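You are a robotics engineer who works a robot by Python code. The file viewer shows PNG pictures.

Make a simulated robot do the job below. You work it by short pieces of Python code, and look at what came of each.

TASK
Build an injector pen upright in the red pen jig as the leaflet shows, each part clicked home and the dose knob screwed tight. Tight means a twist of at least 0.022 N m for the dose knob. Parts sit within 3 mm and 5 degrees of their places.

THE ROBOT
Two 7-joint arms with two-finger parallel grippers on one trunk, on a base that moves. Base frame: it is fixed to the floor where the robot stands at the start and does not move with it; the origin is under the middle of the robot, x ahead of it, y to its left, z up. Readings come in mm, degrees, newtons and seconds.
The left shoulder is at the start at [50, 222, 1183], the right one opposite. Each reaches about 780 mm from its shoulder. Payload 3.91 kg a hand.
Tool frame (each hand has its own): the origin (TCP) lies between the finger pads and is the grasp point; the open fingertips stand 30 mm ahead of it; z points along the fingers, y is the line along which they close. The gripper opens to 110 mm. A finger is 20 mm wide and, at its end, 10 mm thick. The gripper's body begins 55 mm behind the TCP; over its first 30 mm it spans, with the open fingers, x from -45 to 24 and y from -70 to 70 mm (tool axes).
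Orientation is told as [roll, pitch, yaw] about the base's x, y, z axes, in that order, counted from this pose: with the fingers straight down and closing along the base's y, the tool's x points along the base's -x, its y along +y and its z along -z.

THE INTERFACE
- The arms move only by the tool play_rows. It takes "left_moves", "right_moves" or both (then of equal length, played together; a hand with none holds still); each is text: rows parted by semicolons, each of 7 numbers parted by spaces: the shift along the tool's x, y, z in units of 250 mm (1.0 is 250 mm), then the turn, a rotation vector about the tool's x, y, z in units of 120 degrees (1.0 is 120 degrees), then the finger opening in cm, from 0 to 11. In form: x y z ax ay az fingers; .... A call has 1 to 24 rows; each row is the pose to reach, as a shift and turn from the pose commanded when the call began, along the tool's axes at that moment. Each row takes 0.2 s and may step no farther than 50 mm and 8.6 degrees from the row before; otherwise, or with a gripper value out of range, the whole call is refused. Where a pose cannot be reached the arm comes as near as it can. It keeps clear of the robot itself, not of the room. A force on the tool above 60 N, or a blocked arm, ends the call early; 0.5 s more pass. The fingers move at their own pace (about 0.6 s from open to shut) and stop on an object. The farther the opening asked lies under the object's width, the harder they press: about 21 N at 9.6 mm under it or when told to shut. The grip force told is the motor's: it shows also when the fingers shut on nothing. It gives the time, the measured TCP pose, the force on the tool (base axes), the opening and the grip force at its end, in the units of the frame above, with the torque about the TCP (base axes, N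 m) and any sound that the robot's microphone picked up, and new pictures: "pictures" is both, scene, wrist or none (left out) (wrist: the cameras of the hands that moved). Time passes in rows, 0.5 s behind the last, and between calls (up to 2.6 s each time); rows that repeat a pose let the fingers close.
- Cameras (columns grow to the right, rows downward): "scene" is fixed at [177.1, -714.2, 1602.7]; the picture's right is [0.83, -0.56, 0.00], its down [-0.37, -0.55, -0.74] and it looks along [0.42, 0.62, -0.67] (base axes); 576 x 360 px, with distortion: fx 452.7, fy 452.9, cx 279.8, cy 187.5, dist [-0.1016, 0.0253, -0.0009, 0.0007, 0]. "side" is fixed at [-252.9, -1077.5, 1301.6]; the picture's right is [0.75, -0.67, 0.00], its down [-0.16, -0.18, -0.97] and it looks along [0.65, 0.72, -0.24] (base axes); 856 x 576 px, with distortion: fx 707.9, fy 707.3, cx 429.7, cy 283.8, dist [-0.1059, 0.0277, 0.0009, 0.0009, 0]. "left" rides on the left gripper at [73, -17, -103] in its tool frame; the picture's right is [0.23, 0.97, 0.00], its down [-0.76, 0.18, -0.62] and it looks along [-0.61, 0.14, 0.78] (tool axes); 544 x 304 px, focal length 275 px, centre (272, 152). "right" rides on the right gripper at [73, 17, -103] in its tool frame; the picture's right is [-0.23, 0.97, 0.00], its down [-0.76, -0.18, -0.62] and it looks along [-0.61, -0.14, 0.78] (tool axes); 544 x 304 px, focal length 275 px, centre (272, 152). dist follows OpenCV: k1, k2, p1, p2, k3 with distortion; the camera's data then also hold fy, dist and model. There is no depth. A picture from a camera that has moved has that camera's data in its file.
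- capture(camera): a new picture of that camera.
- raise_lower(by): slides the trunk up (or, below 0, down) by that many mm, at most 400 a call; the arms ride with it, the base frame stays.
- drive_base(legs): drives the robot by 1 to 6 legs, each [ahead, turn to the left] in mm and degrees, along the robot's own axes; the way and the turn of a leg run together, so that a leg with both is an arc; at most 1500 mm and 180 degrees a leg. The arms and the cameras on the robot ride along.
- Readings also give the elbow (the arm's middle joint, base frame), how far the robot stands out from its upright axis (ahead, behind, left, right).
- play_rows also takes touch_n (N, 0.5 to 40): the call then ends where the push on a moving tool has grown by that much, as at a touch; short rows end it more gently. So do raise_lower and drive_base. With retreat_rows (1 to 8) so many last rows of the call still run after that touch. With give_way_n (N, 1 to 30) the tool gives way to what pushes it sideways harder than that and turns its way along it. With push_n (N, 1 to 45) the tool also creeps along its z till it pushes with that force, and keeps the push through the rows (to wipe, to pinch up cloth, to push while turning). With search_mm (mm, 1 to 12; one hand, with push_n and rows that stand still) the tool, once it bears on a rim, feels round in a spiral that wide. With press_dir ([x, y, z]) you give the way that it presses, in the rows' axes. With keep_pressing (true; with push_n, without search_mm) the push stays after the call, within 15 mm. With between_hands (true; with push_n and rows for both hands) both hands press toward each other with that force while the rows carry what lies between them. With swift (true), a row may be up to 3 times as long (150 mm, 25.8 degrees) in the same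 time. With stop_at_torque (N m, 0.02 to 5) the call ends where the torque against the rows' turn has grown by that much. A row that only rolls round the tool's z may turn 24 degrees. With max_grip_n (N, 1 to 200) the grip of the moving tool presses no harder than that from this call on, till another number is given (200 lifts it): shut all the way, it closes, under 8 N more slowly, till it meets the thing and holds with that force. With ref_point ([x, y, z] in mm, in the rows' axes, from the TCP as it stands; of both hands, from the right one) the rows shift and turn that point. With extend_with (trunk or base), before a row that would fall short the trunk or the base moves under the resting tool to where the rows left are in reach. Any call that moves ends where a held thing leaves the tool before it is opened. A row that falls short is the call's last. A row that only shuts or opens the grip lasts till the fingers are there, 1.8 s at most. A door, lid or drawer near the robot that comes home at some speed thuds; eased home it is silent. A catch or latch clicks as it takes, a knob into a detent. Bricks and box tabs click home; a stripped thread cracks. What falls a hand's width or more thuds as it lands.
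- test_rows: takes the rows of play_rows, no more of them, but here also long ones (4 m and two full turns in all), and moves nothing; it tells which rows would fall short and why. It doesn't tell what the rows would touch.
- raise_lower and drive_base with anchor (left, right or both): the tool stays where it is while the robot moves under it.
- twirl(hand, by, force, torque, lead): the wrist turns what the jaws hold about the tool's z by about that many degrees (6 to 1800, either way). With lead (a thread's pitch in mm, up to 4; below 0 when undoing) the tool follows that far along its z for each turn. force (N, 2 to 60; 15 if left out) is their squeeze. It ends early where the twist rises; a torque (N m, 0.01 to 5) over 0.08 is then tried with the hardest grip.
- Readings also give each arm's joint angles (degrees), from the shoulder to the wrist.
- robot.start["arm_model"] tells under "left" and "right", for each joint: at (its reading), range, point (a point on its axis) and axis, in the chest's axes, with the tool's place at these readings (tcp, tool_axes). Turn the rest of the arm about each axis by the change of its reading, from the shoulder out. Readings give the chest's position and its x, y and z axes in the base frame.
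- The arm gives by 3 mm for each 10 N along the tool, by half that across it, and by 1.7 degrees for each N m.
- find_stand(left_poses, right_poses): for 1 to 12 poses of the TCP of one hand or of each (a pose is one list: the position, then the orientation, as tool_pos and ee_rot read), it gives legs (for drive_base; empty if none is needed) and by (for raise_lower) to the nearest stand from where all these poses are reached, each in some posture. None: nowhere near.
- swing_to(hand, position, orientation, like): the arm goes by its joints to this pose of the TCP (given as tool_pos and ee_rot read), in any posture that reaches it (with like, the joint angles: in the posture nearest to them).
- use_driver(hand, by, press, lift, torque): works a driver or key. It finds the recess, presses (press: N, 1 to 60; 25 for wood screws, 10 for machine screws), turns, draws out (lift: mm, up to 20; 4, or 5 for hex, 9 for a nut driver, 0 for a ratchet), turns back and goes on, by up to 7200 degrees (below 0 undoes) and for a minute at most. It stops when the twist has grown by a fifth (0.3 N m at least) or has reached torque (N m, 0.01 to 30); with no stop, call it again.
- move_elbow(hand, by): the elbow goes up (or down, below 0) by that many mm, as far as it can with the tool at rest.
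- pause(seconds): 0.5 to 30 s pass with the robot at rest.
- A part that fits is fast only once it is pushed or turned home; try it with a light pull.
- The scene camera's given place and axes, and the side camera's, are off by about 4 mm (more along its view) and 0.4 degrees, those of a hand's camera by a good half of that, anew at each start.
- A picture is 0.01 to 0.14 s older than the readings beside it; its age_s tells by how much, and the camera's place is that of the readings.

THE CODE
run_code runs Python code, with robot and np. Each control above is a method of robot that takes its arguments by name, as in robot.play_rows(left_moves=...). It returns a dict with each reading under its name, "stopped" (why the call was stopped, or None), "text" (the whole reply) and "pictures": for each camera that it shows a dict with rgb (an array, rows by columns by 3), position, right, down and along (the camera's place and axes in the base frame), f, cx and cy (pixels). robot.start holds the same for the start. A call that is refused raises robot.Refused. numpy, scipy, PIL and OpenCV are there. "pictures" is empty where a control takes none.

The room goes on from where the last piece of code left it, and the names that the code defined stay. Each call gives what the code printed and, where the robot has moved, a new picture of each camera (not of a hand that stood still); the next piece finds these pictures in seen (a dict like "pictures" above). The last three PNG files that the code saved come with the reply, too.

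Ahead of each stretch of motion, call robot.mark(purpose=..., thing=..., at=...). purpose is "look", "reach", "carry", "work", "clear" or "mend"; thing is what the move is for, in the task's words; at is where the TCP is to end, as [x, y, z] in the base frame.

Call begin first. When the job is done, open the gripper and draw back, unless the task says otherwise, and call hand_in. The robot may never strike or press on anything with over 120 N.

Request:
begin()

```text
The code runs in /workdir/runs/start0.
clock: 0.0
left_tool_pos: [402.7, 31.6, 1125.9]
left_ee_rot: [0.0, 0.0, 0.1]
left_force: [0.1, 0.8, 0.0]
left_moment: [0.01, 0.0, -0.03]
left_grip_width: 110.2
left_finger_force: 0.1
left_joint angles: [114.7, 20.1, -94.9, 96.0, -66.7, 91.3, -104.8]
left_elbow: [311.2, 305.4, 1300.4]
right_tool_pos: [348.4, -309.2, 1107.4]
right_ee_rot: [0.0, 0.0, 0.1]
right_force: [0.2, -0.3, 0.4]
right_moment: [0.01, -0.03, -0.01]
right_grip_width: 110.3
right_finger_force: 0.0
right_joint angles: [-13.2, 125.3, 20.2, 119.1, -57.7, 77.2, -144.1]
right_elbow: [110.7, -462.3, 1351.6]
trunk travel left (down, up): [-425.0, 57.0]
robot x, y, heading: [-1.1, -3.8, 0.1]
stands out: [448.0, 293.0, 363.0, 536.0]
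chest position: [0.1, -0.2, 1184.2]
chest axes: [[1.0, 0.0, 0.0], [0.0, 1.0, 0.0], [0.0, 0.0, 1.0]]
at 0 s; pictures: scene, right, left, side
```

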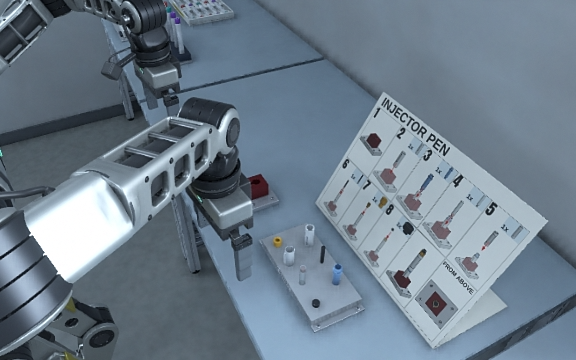

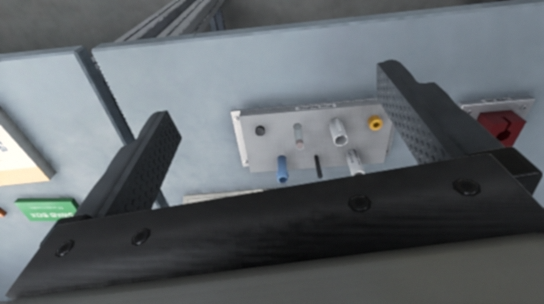

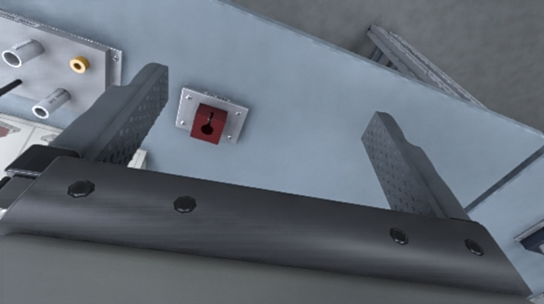

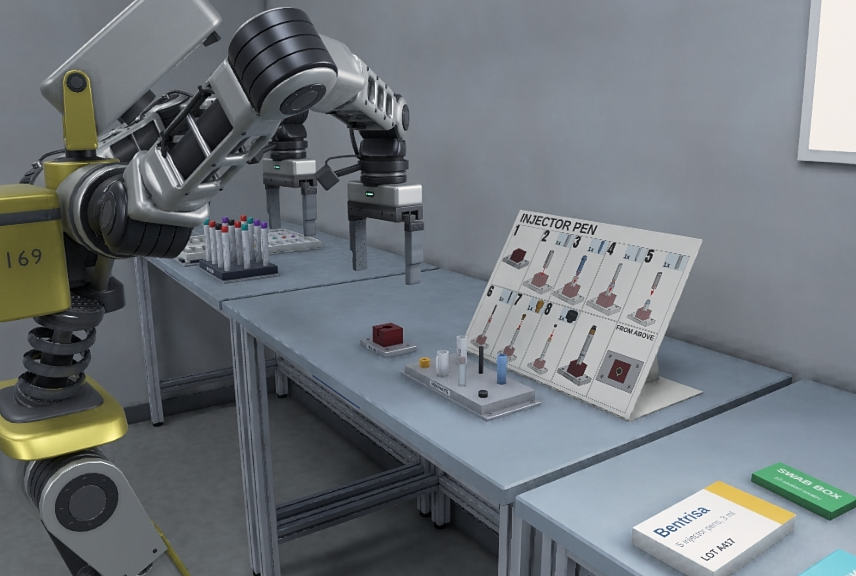

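```python
import numpy as np, cv2
from PIL import Image
P=robot.start['pictures']
for k,v in P.items():
    print(k,{a:(b if a!='rgb' else b.shape) for a,b in v.items()})
print({k:v for k,v in robot.start.items() if k not in('pictures','text')})
def crop(img,x0,y0,x1,y1,s,name):
    im=Image.fromarray(img[y0:y1,x0:x1]).resize((int((x1-x0)*s),int((y1-y0)*s)),Image.LANCZOS); im.save(name)
crop(P['side']['rgb'],455,195,715,425,5,'a.png')
crop(P['scene']['rgb'],305,80,560,355,4.5,'b.png')
crop(P['side']['rgb'],345,305,555,425,6,'c.png')
```

```text
scene {'position': array([ 177.1, -714.2, 1602.7]), 'right': array([ 0.8282, -0.5605,  0.    ]), 'down': array([-0.3749, -0.554 , -0.7434]), 'along': array([ 0.4166,  0.6156, -0.6689]), 'f': 452.7, 'cx': 279.8, 'cy': 187.5, 'fy': 452.9, 'dist': array([-0.1016,  0.0253, -0.0009,  0.0007,  0.    ]), 'model': 'radial', 'age_s': 0.044, 'rgb': (360, 576, 3)}
right {'position': array([ 273.6, -290.9, 1212.7]), 'right': array([2.273e-01, 9.738e-01, 4.000e-04]), 'down': array([ 0.7609, -0.1779,  0.6241]), 'along': array([ 0.6078, -0.1416, -0.7813]), 'f': 275.3, 'cx': 272.0, 'cy': 152.0, 'age_s': 0.047, 'rgb': (304, 544, 3)}
left {'position': array([ 330.4,   15.9, 1228.7]), 'right': array([-2.290e-01,  9.734e-01, -7.000e-04]), 'down': array([0.7603, 0.1794, 0.6243]), 'along': array([ 0.6079,  0.1424, -0.7811]), 'f': 275.3, 'cx': 272.0, 'cy': 152.0, 'age_s': 0.047, 'rgb': (304, 544, 3)}
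side {'position': array([ -252.9, -1077.5,  1301.6]), 'right': array([ 0.7452, -0.6668,  0.    ]), 'down': array([-0.1576, -0.1761, -0.9717]), 'along': array([ 0.6479,  0.7241, -0.2363]), 'f': 707.9, 'cx': 429.7, 'cy': 283.8, 'fy': 707.3, 'dist': array([-0.1059,  0.0277,  0.0009,  0.0009,  0.    ]), 'model': 'radial', 'age_s': 0.047, 'rgb': (576, 856, 3)}
{'stopped': None, 'clock': 0.0, 'left_tool_pos': [402.7, 31.6, 1125.9], 'left_ee_rot': [0.0, 0.0, 0.1], 'left_force': [0.1, 0.8, 0.0], 'left_moment': [0.01, 0.0, -0.03], 'left_grip_width': 110.2, 'left_finger_force': 0.1, 'left_joint angles': [114.7, 20.1, -94.9, 96.0, -66.7, 91.3, -104.8], 'left_elbow': [311.2, 305.4, 1300.4], 'right_tool_pos': [348.4, -309.2, 1107.4], 'right_ee_rot': [0.0, 0.0, 0.1], 'right_force': [0.2, -0.3, 0.4], 'right_moment': [0.01, -0.03, -0.01], 'right_grip_width': 110.3, 'right_finger_force': 0.0, 'right_joint angles': [-13.2, 125.3, 20.2, 119.1, -57.7, 77.2, -144.1], 'right_elbow': [110.7, -462.3, 1351.6], 'trunk travel left (down, up)': [-425.0, 57.0], 'robot x, y, heading': [-1.1, -3.8, 0.1], 'stands out': [448.0, 293.0, 363.0, 536.0], 'chest position': [0.1, -0.2, 1184.2], 'chest axes': [[1.0, 0.0, 0.0], [0.0, 1.0, 0.0], [0.0, 0.0, 1.0]], 'arm_model': {'left': {'at': [114.67, 20.13, -94.93, 95.98, -66.65, 91.32, -104.76], 'range': [[-66.0, 170.0], [-23.0, 147.0], [-147.0, 147.0], [2.0, 144.0], [-164.0, 164.0], [-115.0, 115.0], [-172.0, 172.0]], 'point': [[50.0, 157.8, 0.0], [50.0, 222.2, 0.0], [126.2, 253.0, 35.0], [310.9, 306.0, 117.9], [352.2, 221.8, 128.1], [402.5, 32.6, 132.7], [402.5, 32.5, 77.7]], 'axis': [[0.0, -1.0, 0.0], [-0.4174, 0.0, 0.9087], [-0.8532, -0.3442, -0.3919], [0.389, 0.0806, -0.9177], [-0.2567, 0.9662, -0.0239], [0.9665, 0.2567, 0.0004], [-0.0006, 0.0007, 1.0]], 'slides':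 [False, False, False, False, False, False, False], 'tcp': [402.6, 32.4, -57.3], 'tool_axes': [[-1.0, -0.002, -0.0006], [-0.002, 1.0, -0.0007], [0.0006, -0.0007, -1.0]]}, 'right': {'at': [-13.2, 125.28, 20.21, 119.1, -57.73, 77.22, -144.13], 'range': [[-66.0, 170.0], [-23.0, 147.0], [-147.0, 147.0], [2.0, 144.0], [-164.0, 164.0], [-115.0, 115.0], [-172.0, 172.0]], 'point': [[50.0, -157.8, 0.0], [50.0, -222.2, 0.0], [61.8, -295.1, 50.2], [108.8, -461.2, 168.6], [193.5, -420.9, 158.6], [348.3, -309.0, 115.3], [348.3, -309.0, 60.3]], 'axis': [[0.0, -1.0, 0.0], [-0.9736, 0.0, 0.2284], [0.1319, -0.8163, 0.5623], [-0.1613, 0.5421, 0.8247], [0.7905, 0.5713, -0.2209], [-0.5858, 0.8105, 0.0], [0.0003, 0.0002, -1.0]], 'slides': [False, False, False, False, False, False, False], 'tcp': [348.4, -308.9, -74.7], 'tool_axes': [[-1.0, 0.0003, -0.0003], [0.0003, 1.0, 0.0002], [0.0003, 0.0002, -1.0]]}}}
at 0 s; pictures: a.png, b.png, c.png
```

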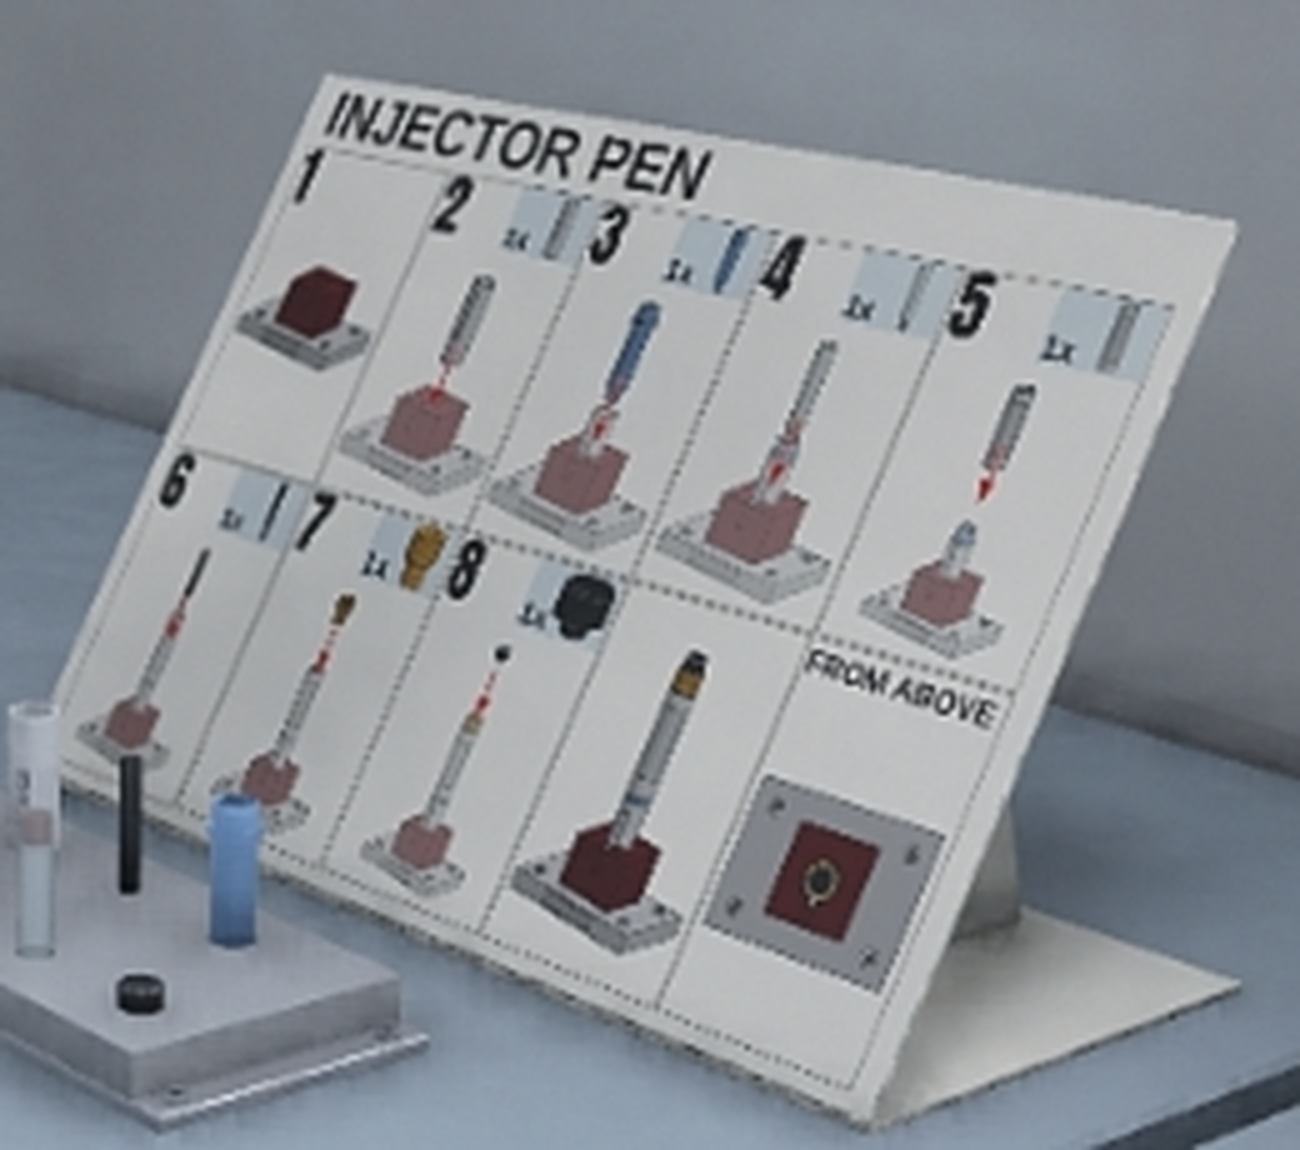

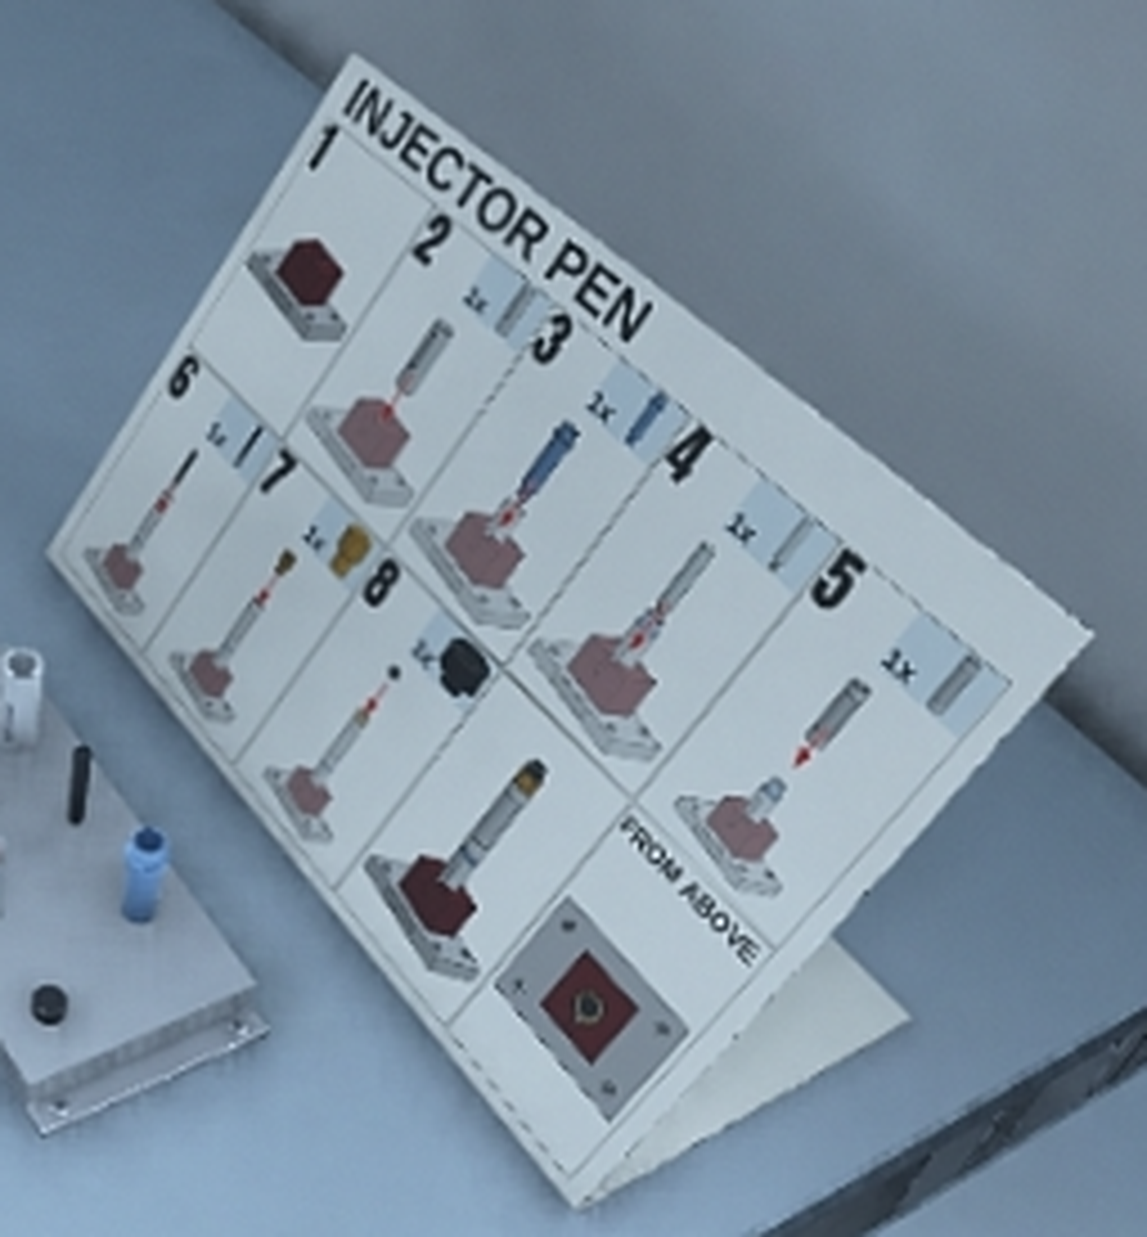

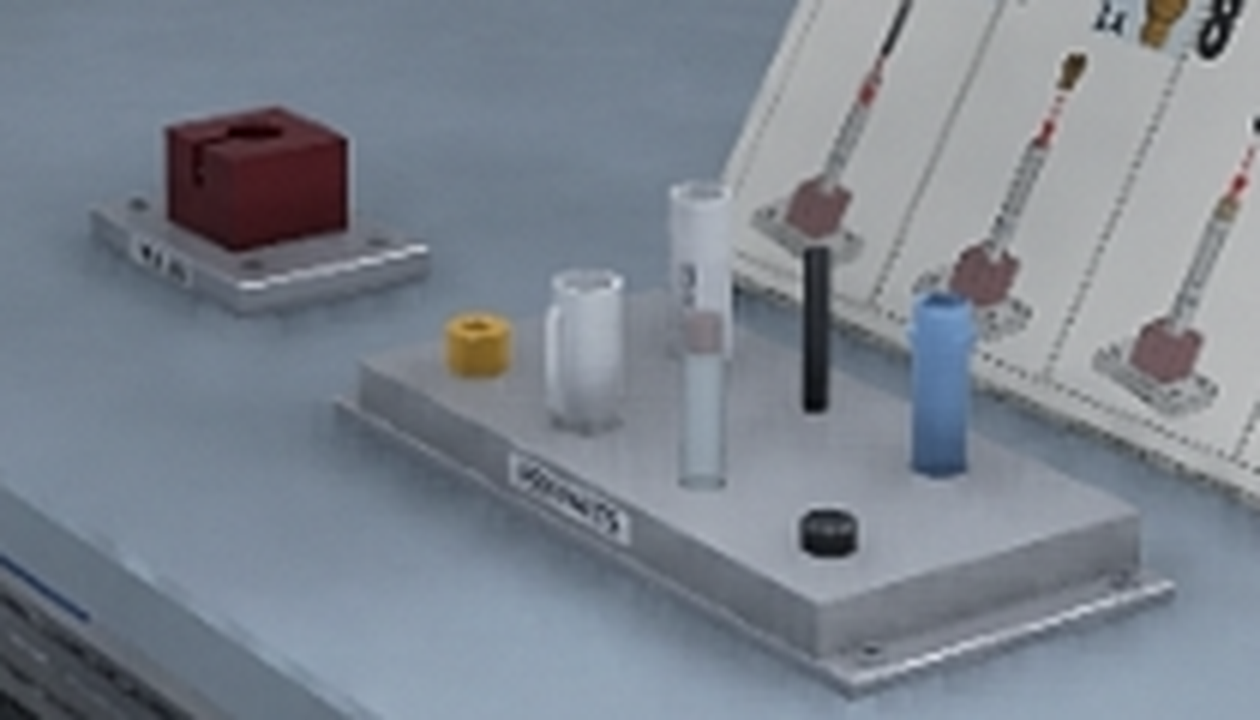

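```python
r=robot.capture(camera='side'); print(r.keys(), r.get('text'))
def avg(cam,n=8):
    ims=[]
    for i in range(n):
        r=robot.capture(camera=cam); p=r['pictures'][cam]; ims.append(p['rgb'].astype(np.float32))
    q=dict(p); q['rgb']=np.clip(np.mean(ims,0),0,255).astype(np.uint8); q['frgb']=np.mean(ims,0); q['sd']=np.std(ims,0).mean()
    return q
A={c:avg(c,8) for c in ['side','scene','left','right']}
for c in A: print(c,A[c]['sd'])
def crop(img,x0,y0,x1,y1,s,name=None,gain=1.0):
    im=cv2.resize(img[y0:y1,x0:x1].astype(np.float32),None,fx=s,fy=s,interpolation=cv2.INTER_CUBIC)
    im=np.clip(im*gain,0,255).astype(np.uint8)
    if name: Image.fromarray(im).save(name)
    return im
crop(A['left']['frgb'],0,10,260,170,5,'a.png')
crop(A['right']['frgb'],220,80,544,200,4.5,'b.png')
crop(A['scene']['frgb'],235,165,375,340,7,'c.png');
```

```text
dict_keys(['stopped', 'text', 'taken', 'pictures']) taken
side 0.6918059
scene 0.69522494
left 7.0168886
right 3.7679503
at 0 s; pictures: a.png, b.png, c.png
```

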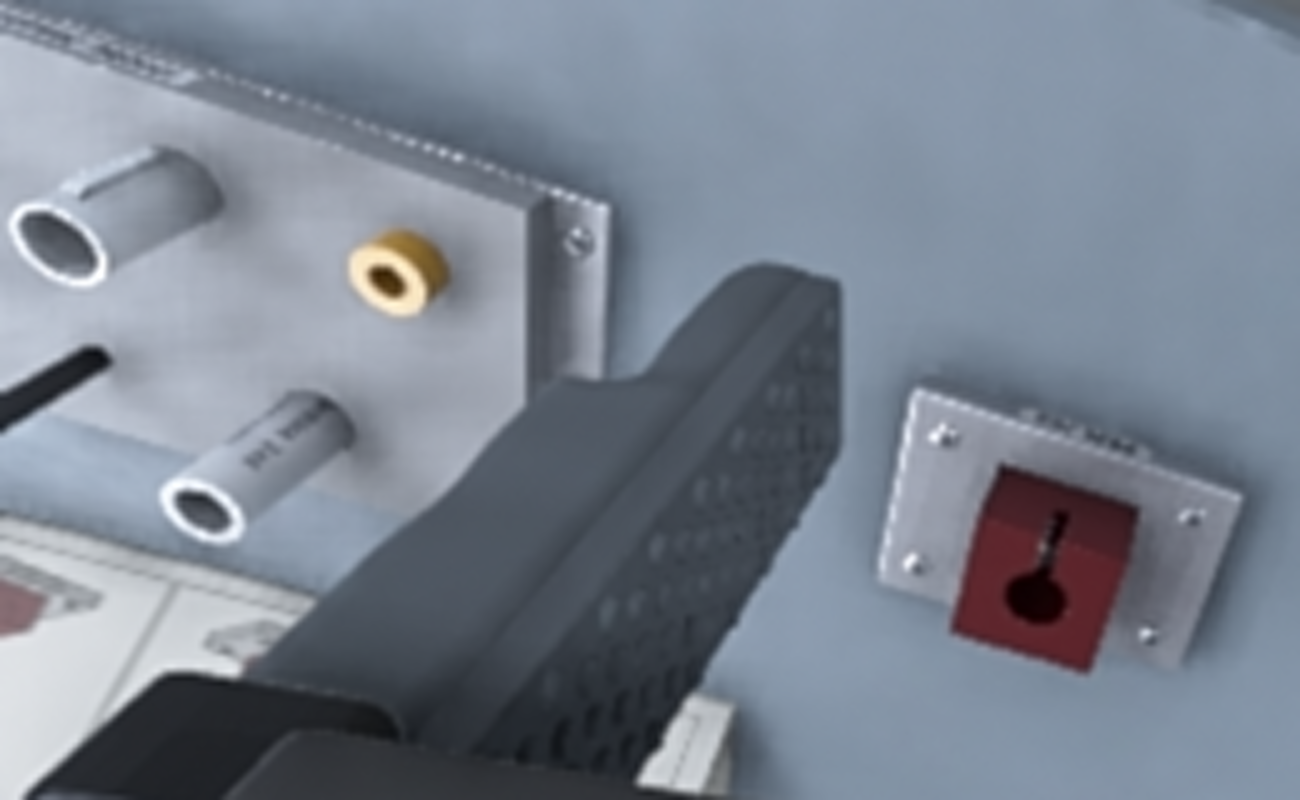

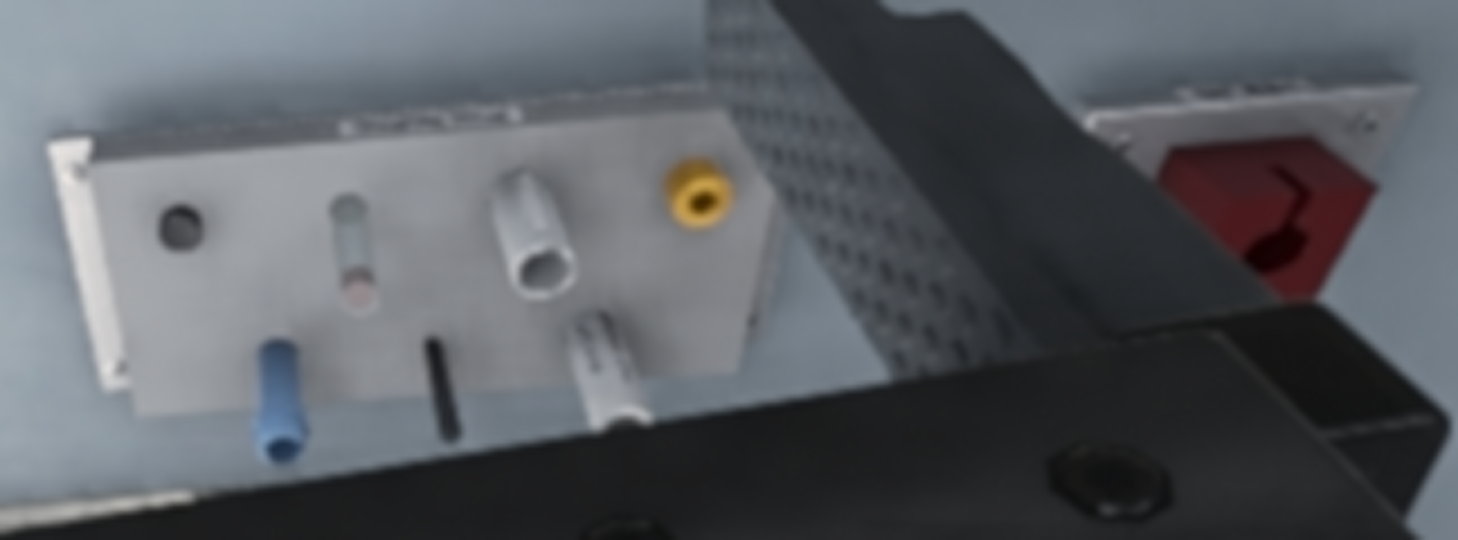

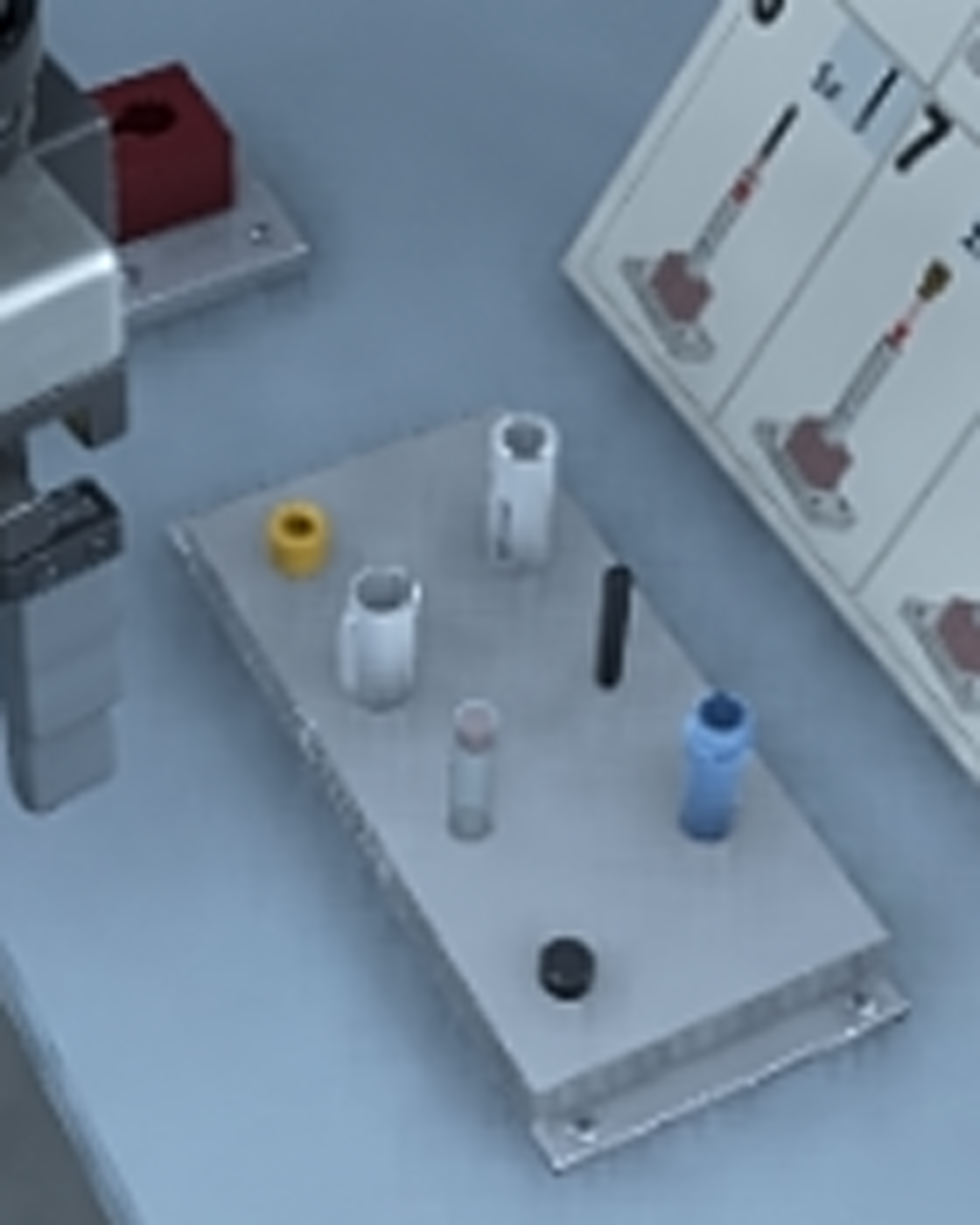

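```python
def Kd(p):
    K=np.array([[p['f'],0,p['cx']],[0,p.get('fy',p['f']),p['cy']],[0,0,1.]]); return K,np.array(p.get('dist',np.zeros(5)),float)
def Rc(p):
    R=np.array([p['right'],p['down'],p['along']],float); u,s,vt=np.linalg.svd(R); return u@vt
def ray(p,u,v):
    K,d=Kd(p); x=cv2.undistortPoints(np.array([[[u,v]]],float),K,d)[0,0]
    w=Rc(p).T@np.array([x[0],x[1],1.]); return np.array(p['position'],float),w/np.linalg.norm(w)
def proj(p,X):
    K,d=Kd(p); X=np.atleast_2d(np.array(X,float)); Y=(X-p['position'])@Rc(p).T
    return cv2.projectPoints(Y,np.zeros(3),np.zeros(3),K,d)[0][:,0]
def tri(obs):
    M=np.zeros((3,3));b=np.zeros(3);rs=[]
    for p,u,v in obs:
        o,w=ray(p,u,v); Q=np.eye(3)-np.outer(w,w); M+=Q;b+=Q@o; rs.append((o,Q))
    X=np.linalg.solve(M,b); return X,[round(float(np.linalg.norm(Q@(X-o))),1) for o,Q in rs]
def onz(p,u,v,z):
    o,w=ray(p,u,v); return o+w*(z-o[2])/w[2]
# leaflet corners
sd=lambda x,y:(A['side'],455+x/5-.5,195+y/5-.5); sc=lambda x,y:(A['scene'],305+x/4.5-.5,80+y/4.5-.5)
TL=tri([sd(327,75),sc(352,55)]);TR=tri([sd(1238,224),sc(1093,634)]);BR=tri([sd(868,1127),sc(578,1207)])
print(TL,TR,BR)
TL,TR,BR=TL[0],TR[0],BR[0]; BL=TL+BR-TR; print(BL,np.linalg.norm(TR-TL),np.linalg.norm(BR-TR))
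def unw(p,W=1700,H=1150):
    a,b=np.meshgrid(np.linspace(-.01,1.01,W),np.linspace(-.01,1.01,H))
    X=TL+a[...,None]*(TR-TL)+b[...,None]*(BL-TL); uv=proj(p,X.reshape(-1,3)).reshape(H,W,2).astype(np.float32)
    return np.clip(cv2.remap(p['frgb'],uv[...,0],uv[...,1],cv2.INTER_CUBIC)*1.25,0,255).astype(np.uint8)
Image.fromarray(unw(A['side'])).save('a.png');Image.fromarray(unw(A['scene'])).save('b.png')
```

```text
(array([ 842.46303154, -128.59710937, 1108.44055573]), [0.7, 0.7]) (array([ 784.24497243, -558.0308409 , 1111.16248717]), [0.5, 0.5]) (array([ 637.14701383, -537.29801182,  843.87395118]), [1.8, 1.8])
[ 695.36507295 -107.86428029  841.15201974] 433.37060478288737 305.79539090046325
at 0 s; pictures: a.png, b.png
```

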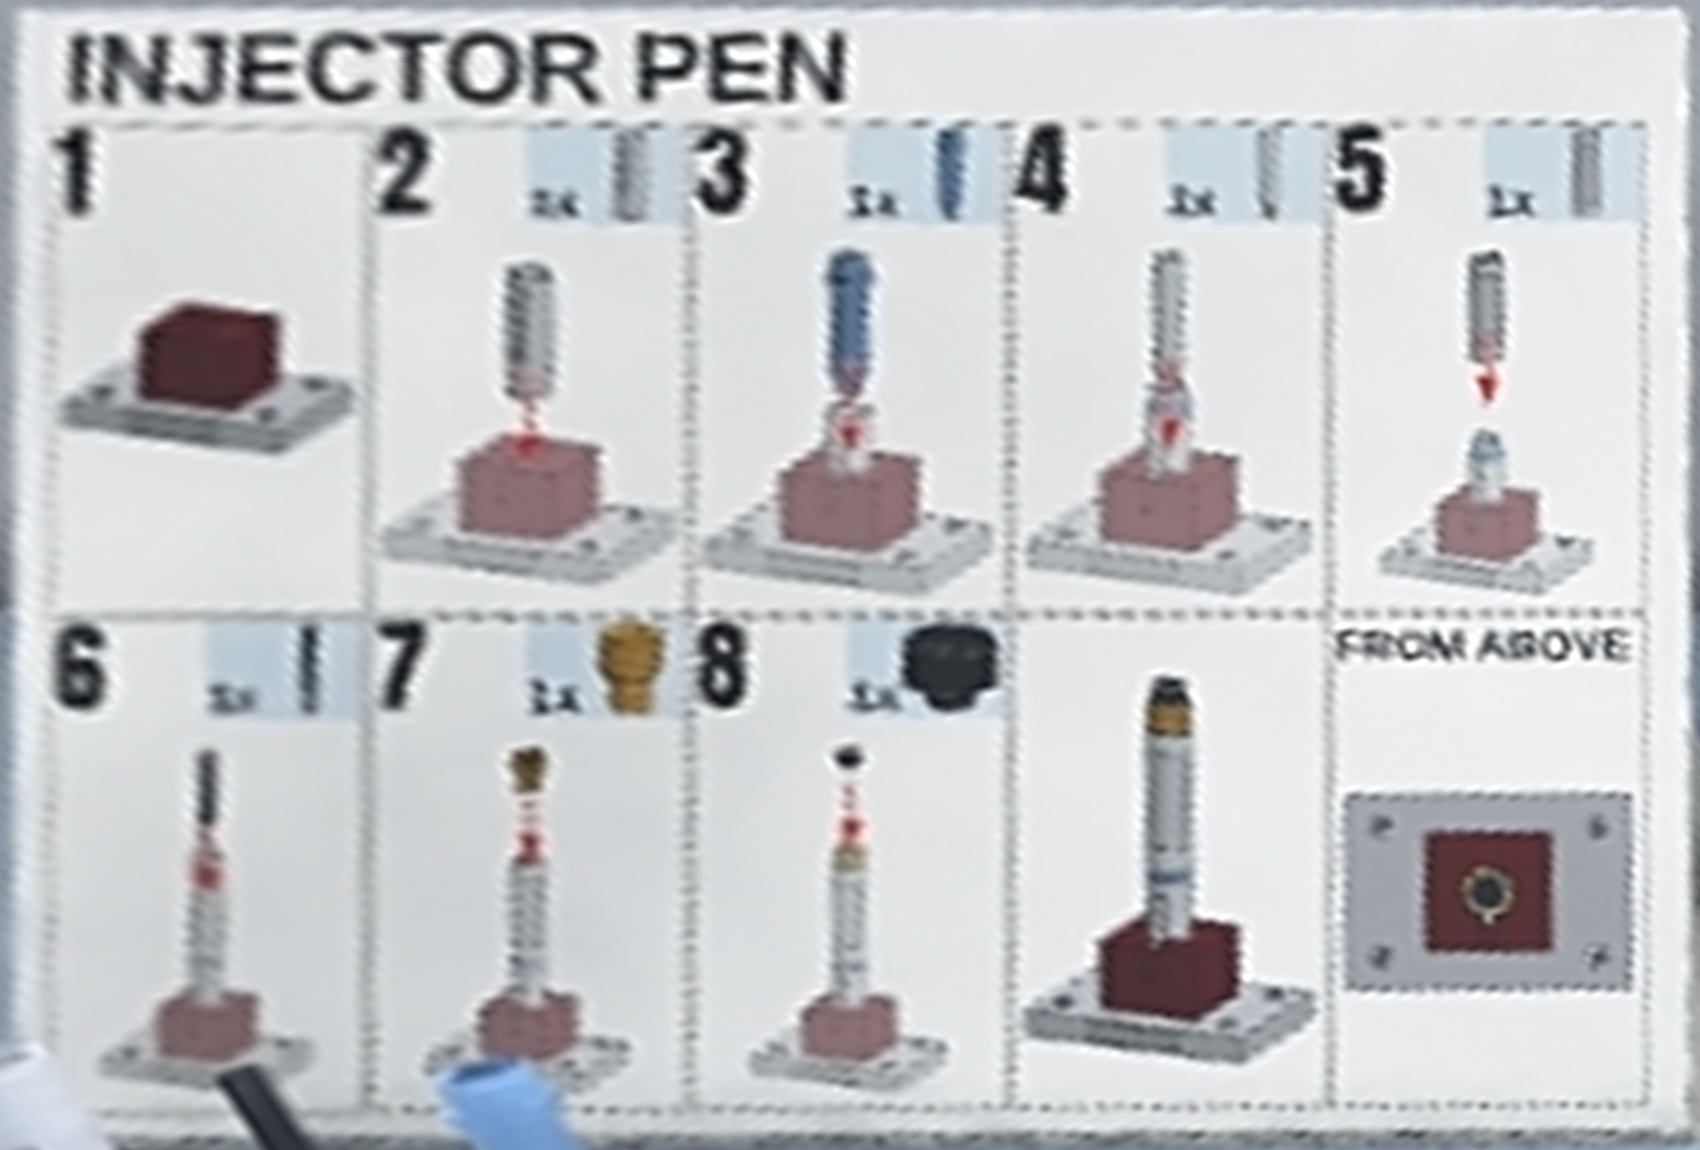

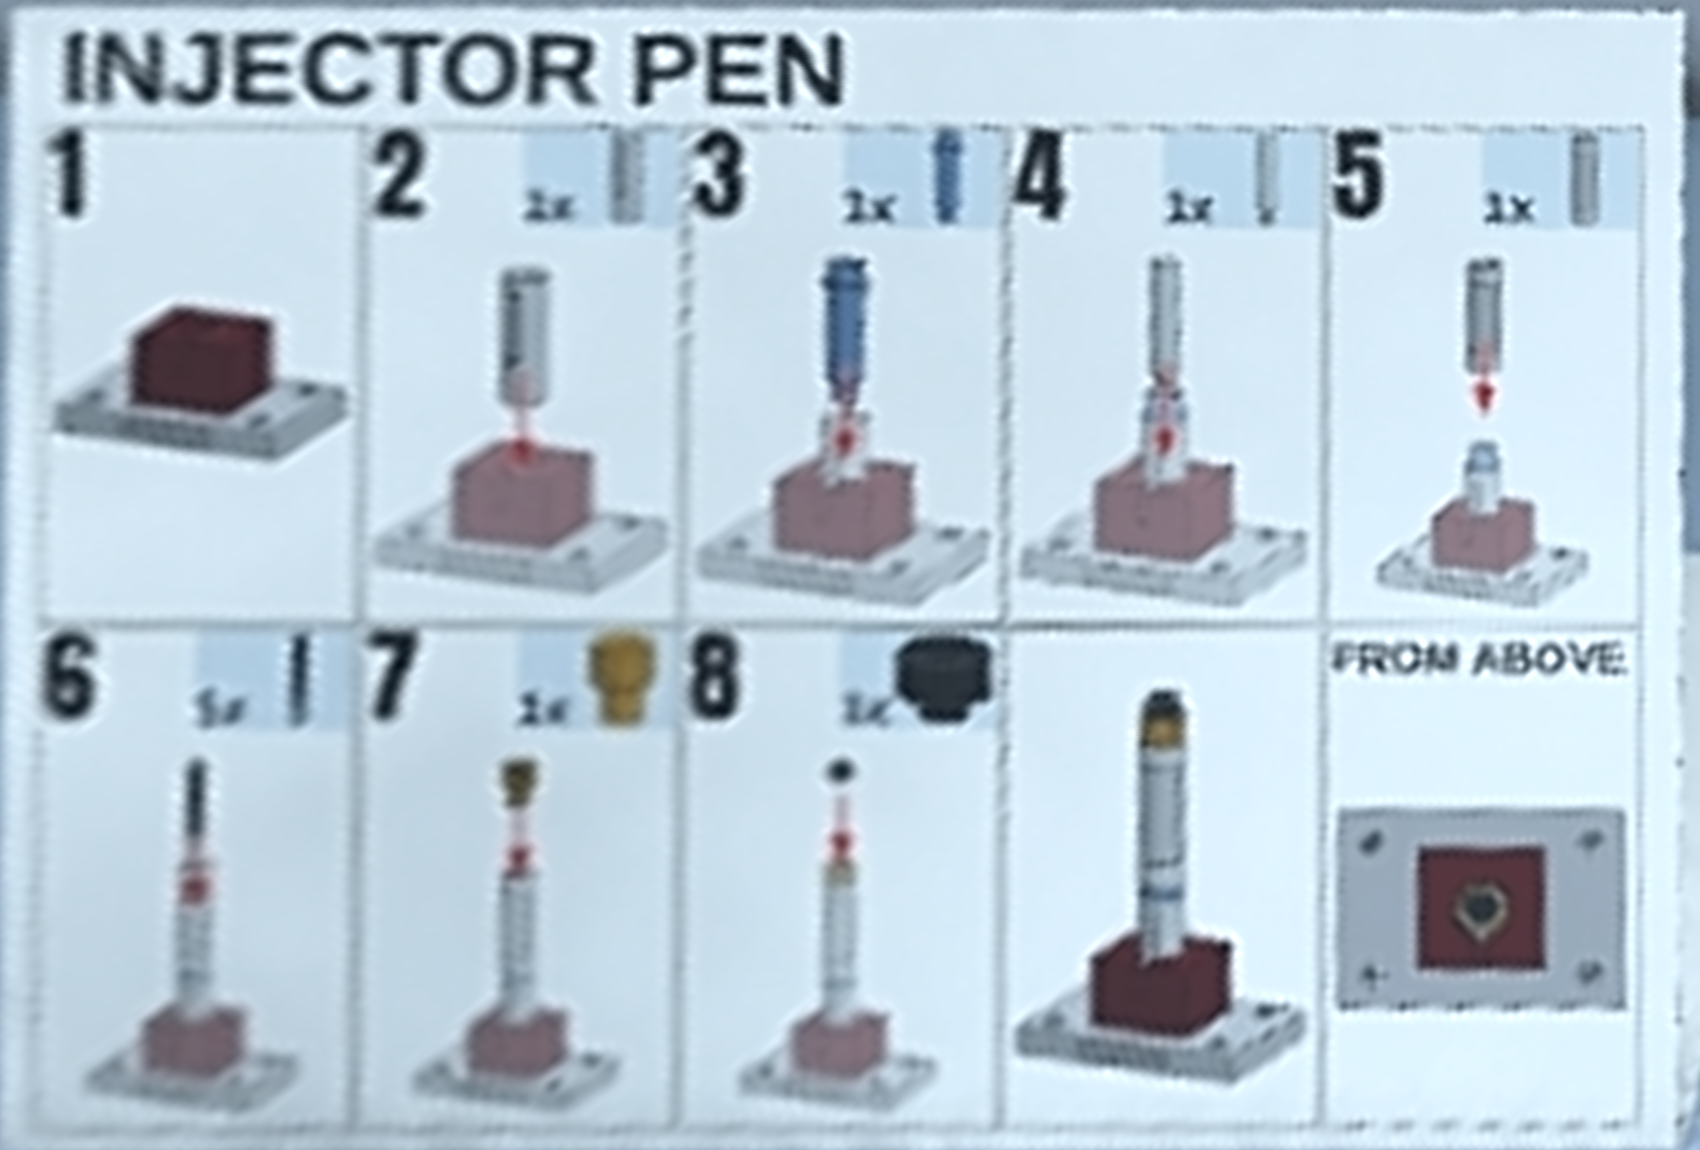

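```python
L=lambda x,y:(A['left'],0+x/5-.5,10+y/5-.5)
Rr=lambda x,y:(A['right'],220+x/4.5-.5,80+y/4.5-.5)
Sc=lambda x,y:(A['scene'],235+x/7-.5,165+y/7-.5)
Sd=lambda x,y:(A['side'],345+x/6-.5,305+y/6-.5)
F={
'cap':[L(59,243),Rr(545,270),Sc(385,590),Sd(588,281)],
'knob':[L(386,279),Rr(702,201),Sc(298,524),Sd(478,324)],
'barrel':[L(203,510),Sc(523,438),Sd(699,191)],
'blue':[Rr(283,448),Sc(722,711),Sd(941,299)],
'cart':[Rr(359,296),Sc(476,719),Sd(701,316)],
'rod':[Rr(450,434),Sc(619,573),Sd(817,250)],
'button':[Rr(181,231),Sc(567,962),Sd(828,521)],
'hole':[L(1035,596),Rr(1277,250),Sc(146,117),Sd(254,131)],
'jig_fr':[L(984,518),Rr(1185,208),Sd(231,155)],
'jig_br':[L(951,631),Sc(232,137),Sd(348,129)],
'jig_bl':[L(1088,673),Sc(181,63),Sd(275,108)],
'jig_fl':[L(1126,556),Rr(1378,187),Sd(165,128)],
'tray_fr':[Rr(92,164),Sc(537,1093),Sd(820,603)],
'tray_br':[Rr(136,416),Sc(889,935),Sd(1139,513)],
'tray_fl':[L(526,209),Sc(192,528),Sd(358,362)],
'capb':[L(175,188),Rr(522,200),Sc(379,685),Sd(586,421)],
'rodb':[L(92,358),Rr(433,346),Sc(609,680),Sd(815,407)],
}
for k,o in F.items():
    X,e=tri(o); print(k,X.round(1),e)
```

```text
cap [ 512.8 -249.6  913.3] [3.2, 4.9, 9.0, 3.9]
knob [ 519.7 -195.2  884.8] [3.0, 5.5, 9.6, 4.1]
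barrel [ 576.7 -230.1  922.6] [4.3, 7.1, 4.2]
blue [ 563.6 -338.2  918. ] [6.1, 7.4, 2.1]
cart [ 506.9 -302.8  917.5] [6.2, 7.6, 2.3]
rod [ 572.1 -282.9  915.9] [6.3, 7.5, 2.0]
button [ 498.5 -358.   877.3] [6.4, 7.6, 3.1]
hole [573.6 -22.6 893.7] [4.3, 5.7, 10.2, 4.7]
jig_fr [550.6 -45.4 888.3] [2.4, 4.7, 3.4]
jig_br [594.  -47.4 895.5] [5.5, 8.0, 4.0]
jig_bl [600.1  -4.8 893.6] [5.0, 9.1, 5.0]
jig_fl [552.5  -1.1 890.9] [0.9, 4.1, 3.4]
tray_fr [ 471.4 -381.3  869.5] [6.0, 7.1, 3.3]
tray_br [ 580.  -396.9  869.5] [5.7, 7.5, 2.6]
tray_fl [ 501.1 -165.3  870.5] [4.4, 7.1, 4.2]
capb [ 512.5 -249.7  872.6] [2.8, 3.6, 7.9, 4.4]
rodb [ 568.4 -285.8  872.4] [2.8, 4.1, 8.4, 3.9]
at 0 s; pictures: none, as the robot has not moved
```

```python
from scipy.spatial.transform import Rotation as Rot, Slerp
from scipy.optimize import least_squares
R0=np.diag([-1.,1,-1])
def Rof(e): return Rot.from_euler('xyz',e,degrees=True).as_matrix()@R0
def eof(R): return Rot.from_matrix(R@R0).as_euler('xyz',degrees=True)
last=robot.start
cmd={'p':np.array(last['right_tool_pos'],float),'R':Rof(last['right_ee_rot']),'g':11.0}
def show(r):
    print({k:r.get(k) for k in ['clock','stopped','right_tool_pos','right_ee_rot','right_force','right_moment','right_grip_width','right_finger_force']})
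    ex=[l for l in r['text'].split('\n') if not l.startswith(('left_','right_','clock','trunk','robot x','stands','chest'))]
    print('  ',ex,' J',r.get('right_joint angles'),'chest',r.get('chest position'))
def rows_of(poses):
    out=[]
    for p,R,g in poses:
        d=cmd['R'].T@(np.array(p)-cmd['p'])/250; a=Rot.from_matrix(cmd['R'].T@R).as_rotvec(degrees=True)/120
        out.append(' '.join('%.5f'%v for v in [*d,*a])+' %.3f'%g)
    return '; '.join(out)
def play(poses,**kw):
    global last
    kw.setdefault('pictures','none')
    r=robot.play_rows(right_moves=rows_of(poses),**kw); last=r
    if r['stopped'] or 'push_n' in kw or 'give_way_n' in kw:
        cmd.update(p=np.array(r['right_tool_pos'],float),R=Rof(r['right_ee_rot']),g=poses[-1][2])
    else: cmd.update(p=np.array(poses[-1][0],float),R=poses[-1][1],g=poses[-1][2])
    show(r); return r
def path(wps,e=None,g=None,step=36,rnd=25,n=None,gspan=(0,1),rspan=(0,1)):
    # polyline from the commanded pose, corners rounded, eased timing
    pts=[cmd['p']]+[np.array(w,float) for w in wps]; dense=[pts[0]]
    for i in range(1,len(pts)-1):
        a,b,c=pts[i-1:i+2]; la,lc=np.linalg.norm(a-b),np.linalg.norm(c-b)
        p0=b+(a-b)/la*min(rnd,la*.5); p2=b+(c-b)/lc*min(rnd,lc*.5)
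        dense+=[(1-t)**2*p0+2*t*(1-t)*b+t*t*p2 for t in np.linspace(0,1,12)]
    dense.append(pts[-1]); dense=np.array(dense); s=np.r_[0,np.cumsum(np.linalg.norm(np.diff(dense,axis=0),axis=1)+1e-9)]
    R1=cmd['R'] if e is None else Rof(e); g1=cmd['g'] if g is None else g
    rv=Rot.from_matrix(cmd['R'].T@R1).as_rotvec(); ang=np.degrees(np.linalg.norm(rv))
    if n is None: n=int(max(2,np.ceil(s[-1]*1.5/step),np.ceil(ang*1.5/7.5/(rspan[1]-rspan[0]))))
    out=[]
    for k in range(1,n+1):
        t=k/n; u=t*t*(3-2*t); p=np.array([np.interp(u*s[-1],s,dense[:,j]) for j in range(3)])
        f=lambda sp:(lambda x:x*x*(3-2*x))(np.clip((t-sp[0])/(sp[1]-sp[0]),0,1))
        out.append((p,cmd['R']@Rot.from_rotvec(rv*f(rspan)).as_matrix(),cmd['g']+(g1-cmd['g'])*f(gspan)))
    return out
V={}
def snap(name,cams=('right',),n=6):
    for c in cams:
        q=avg(c,n); q['tp']=np.array(last['right_tool_pos'],float); q['te']=np.array(last['right_ee_rot'],float); q['gw']=last['right_grip_width']; V[name+'_'+c]=q
for c in A:
    A[c].update(tp=np.array(last['right_tool_pos'],float),te=np.array(last['right_ee_rot'],float),gw=110.3); V['s_'+c]=A[c]
YAW=-7.7
for tgt in [[513,-250,975],[574,-22,940],[574,-22,1070]]:
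    print(robot.test_rows(right_moves=rows_of([(tgt,Rof([0,0,YAW]),4)]))['text'])
robot.mark(purpose='reach',thing='pen cap',at=[513,-250,972])
r=play(path([[505,-253,1030],[513,-250,972]],e=[0,0,YAW],g=4.2,rnd=50))
snap('pre1',('right','scene','side'))
crop(V['pre1_right']['frgb'],0,0,544,304,3,'a.png');
```

```text
every row is in reach
right hand would fall short: row 1 (row 1: joint 1, 2 at its end (1 is at the shoulder); short by 185.0 mm and 3.0 degrees; another posture of the arm reaches the last pose; with extend_with the robot looks for a place from which the rows are in reach)
right hand would fall short: row 1 (row 1: joint 1, 2 at its end (1 is at the shoulder); short by 160.0 mm and 3.0 degrees; another posture of the arm reaches the last pose; with extend_with the robot looks for a place from which the rows are in reach)
{'clock': 2.8, 'stopped': None, 'right_tool_pos': [512.0, -250.2, 972.1], 'right_ee_rot': [-0.2, -0.2, -7.8], 'right_force': [0.8, -1.1, -0.3], 'right_moment': [-0.01, 0.0, 0.01], 'right_grip_width': 42.3, 'right_finger_force': 0.1}
   ["right joints allow a turn about the tool's z of: [310.0, -30.0]"]  J [-62.5, 146.9, 40.1, 83.4, -60.1, 62.2, -139.8] chest [-1.2, -0.0, 1183.4]
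at 3 s; pictures: scene, right, side, a.png
```

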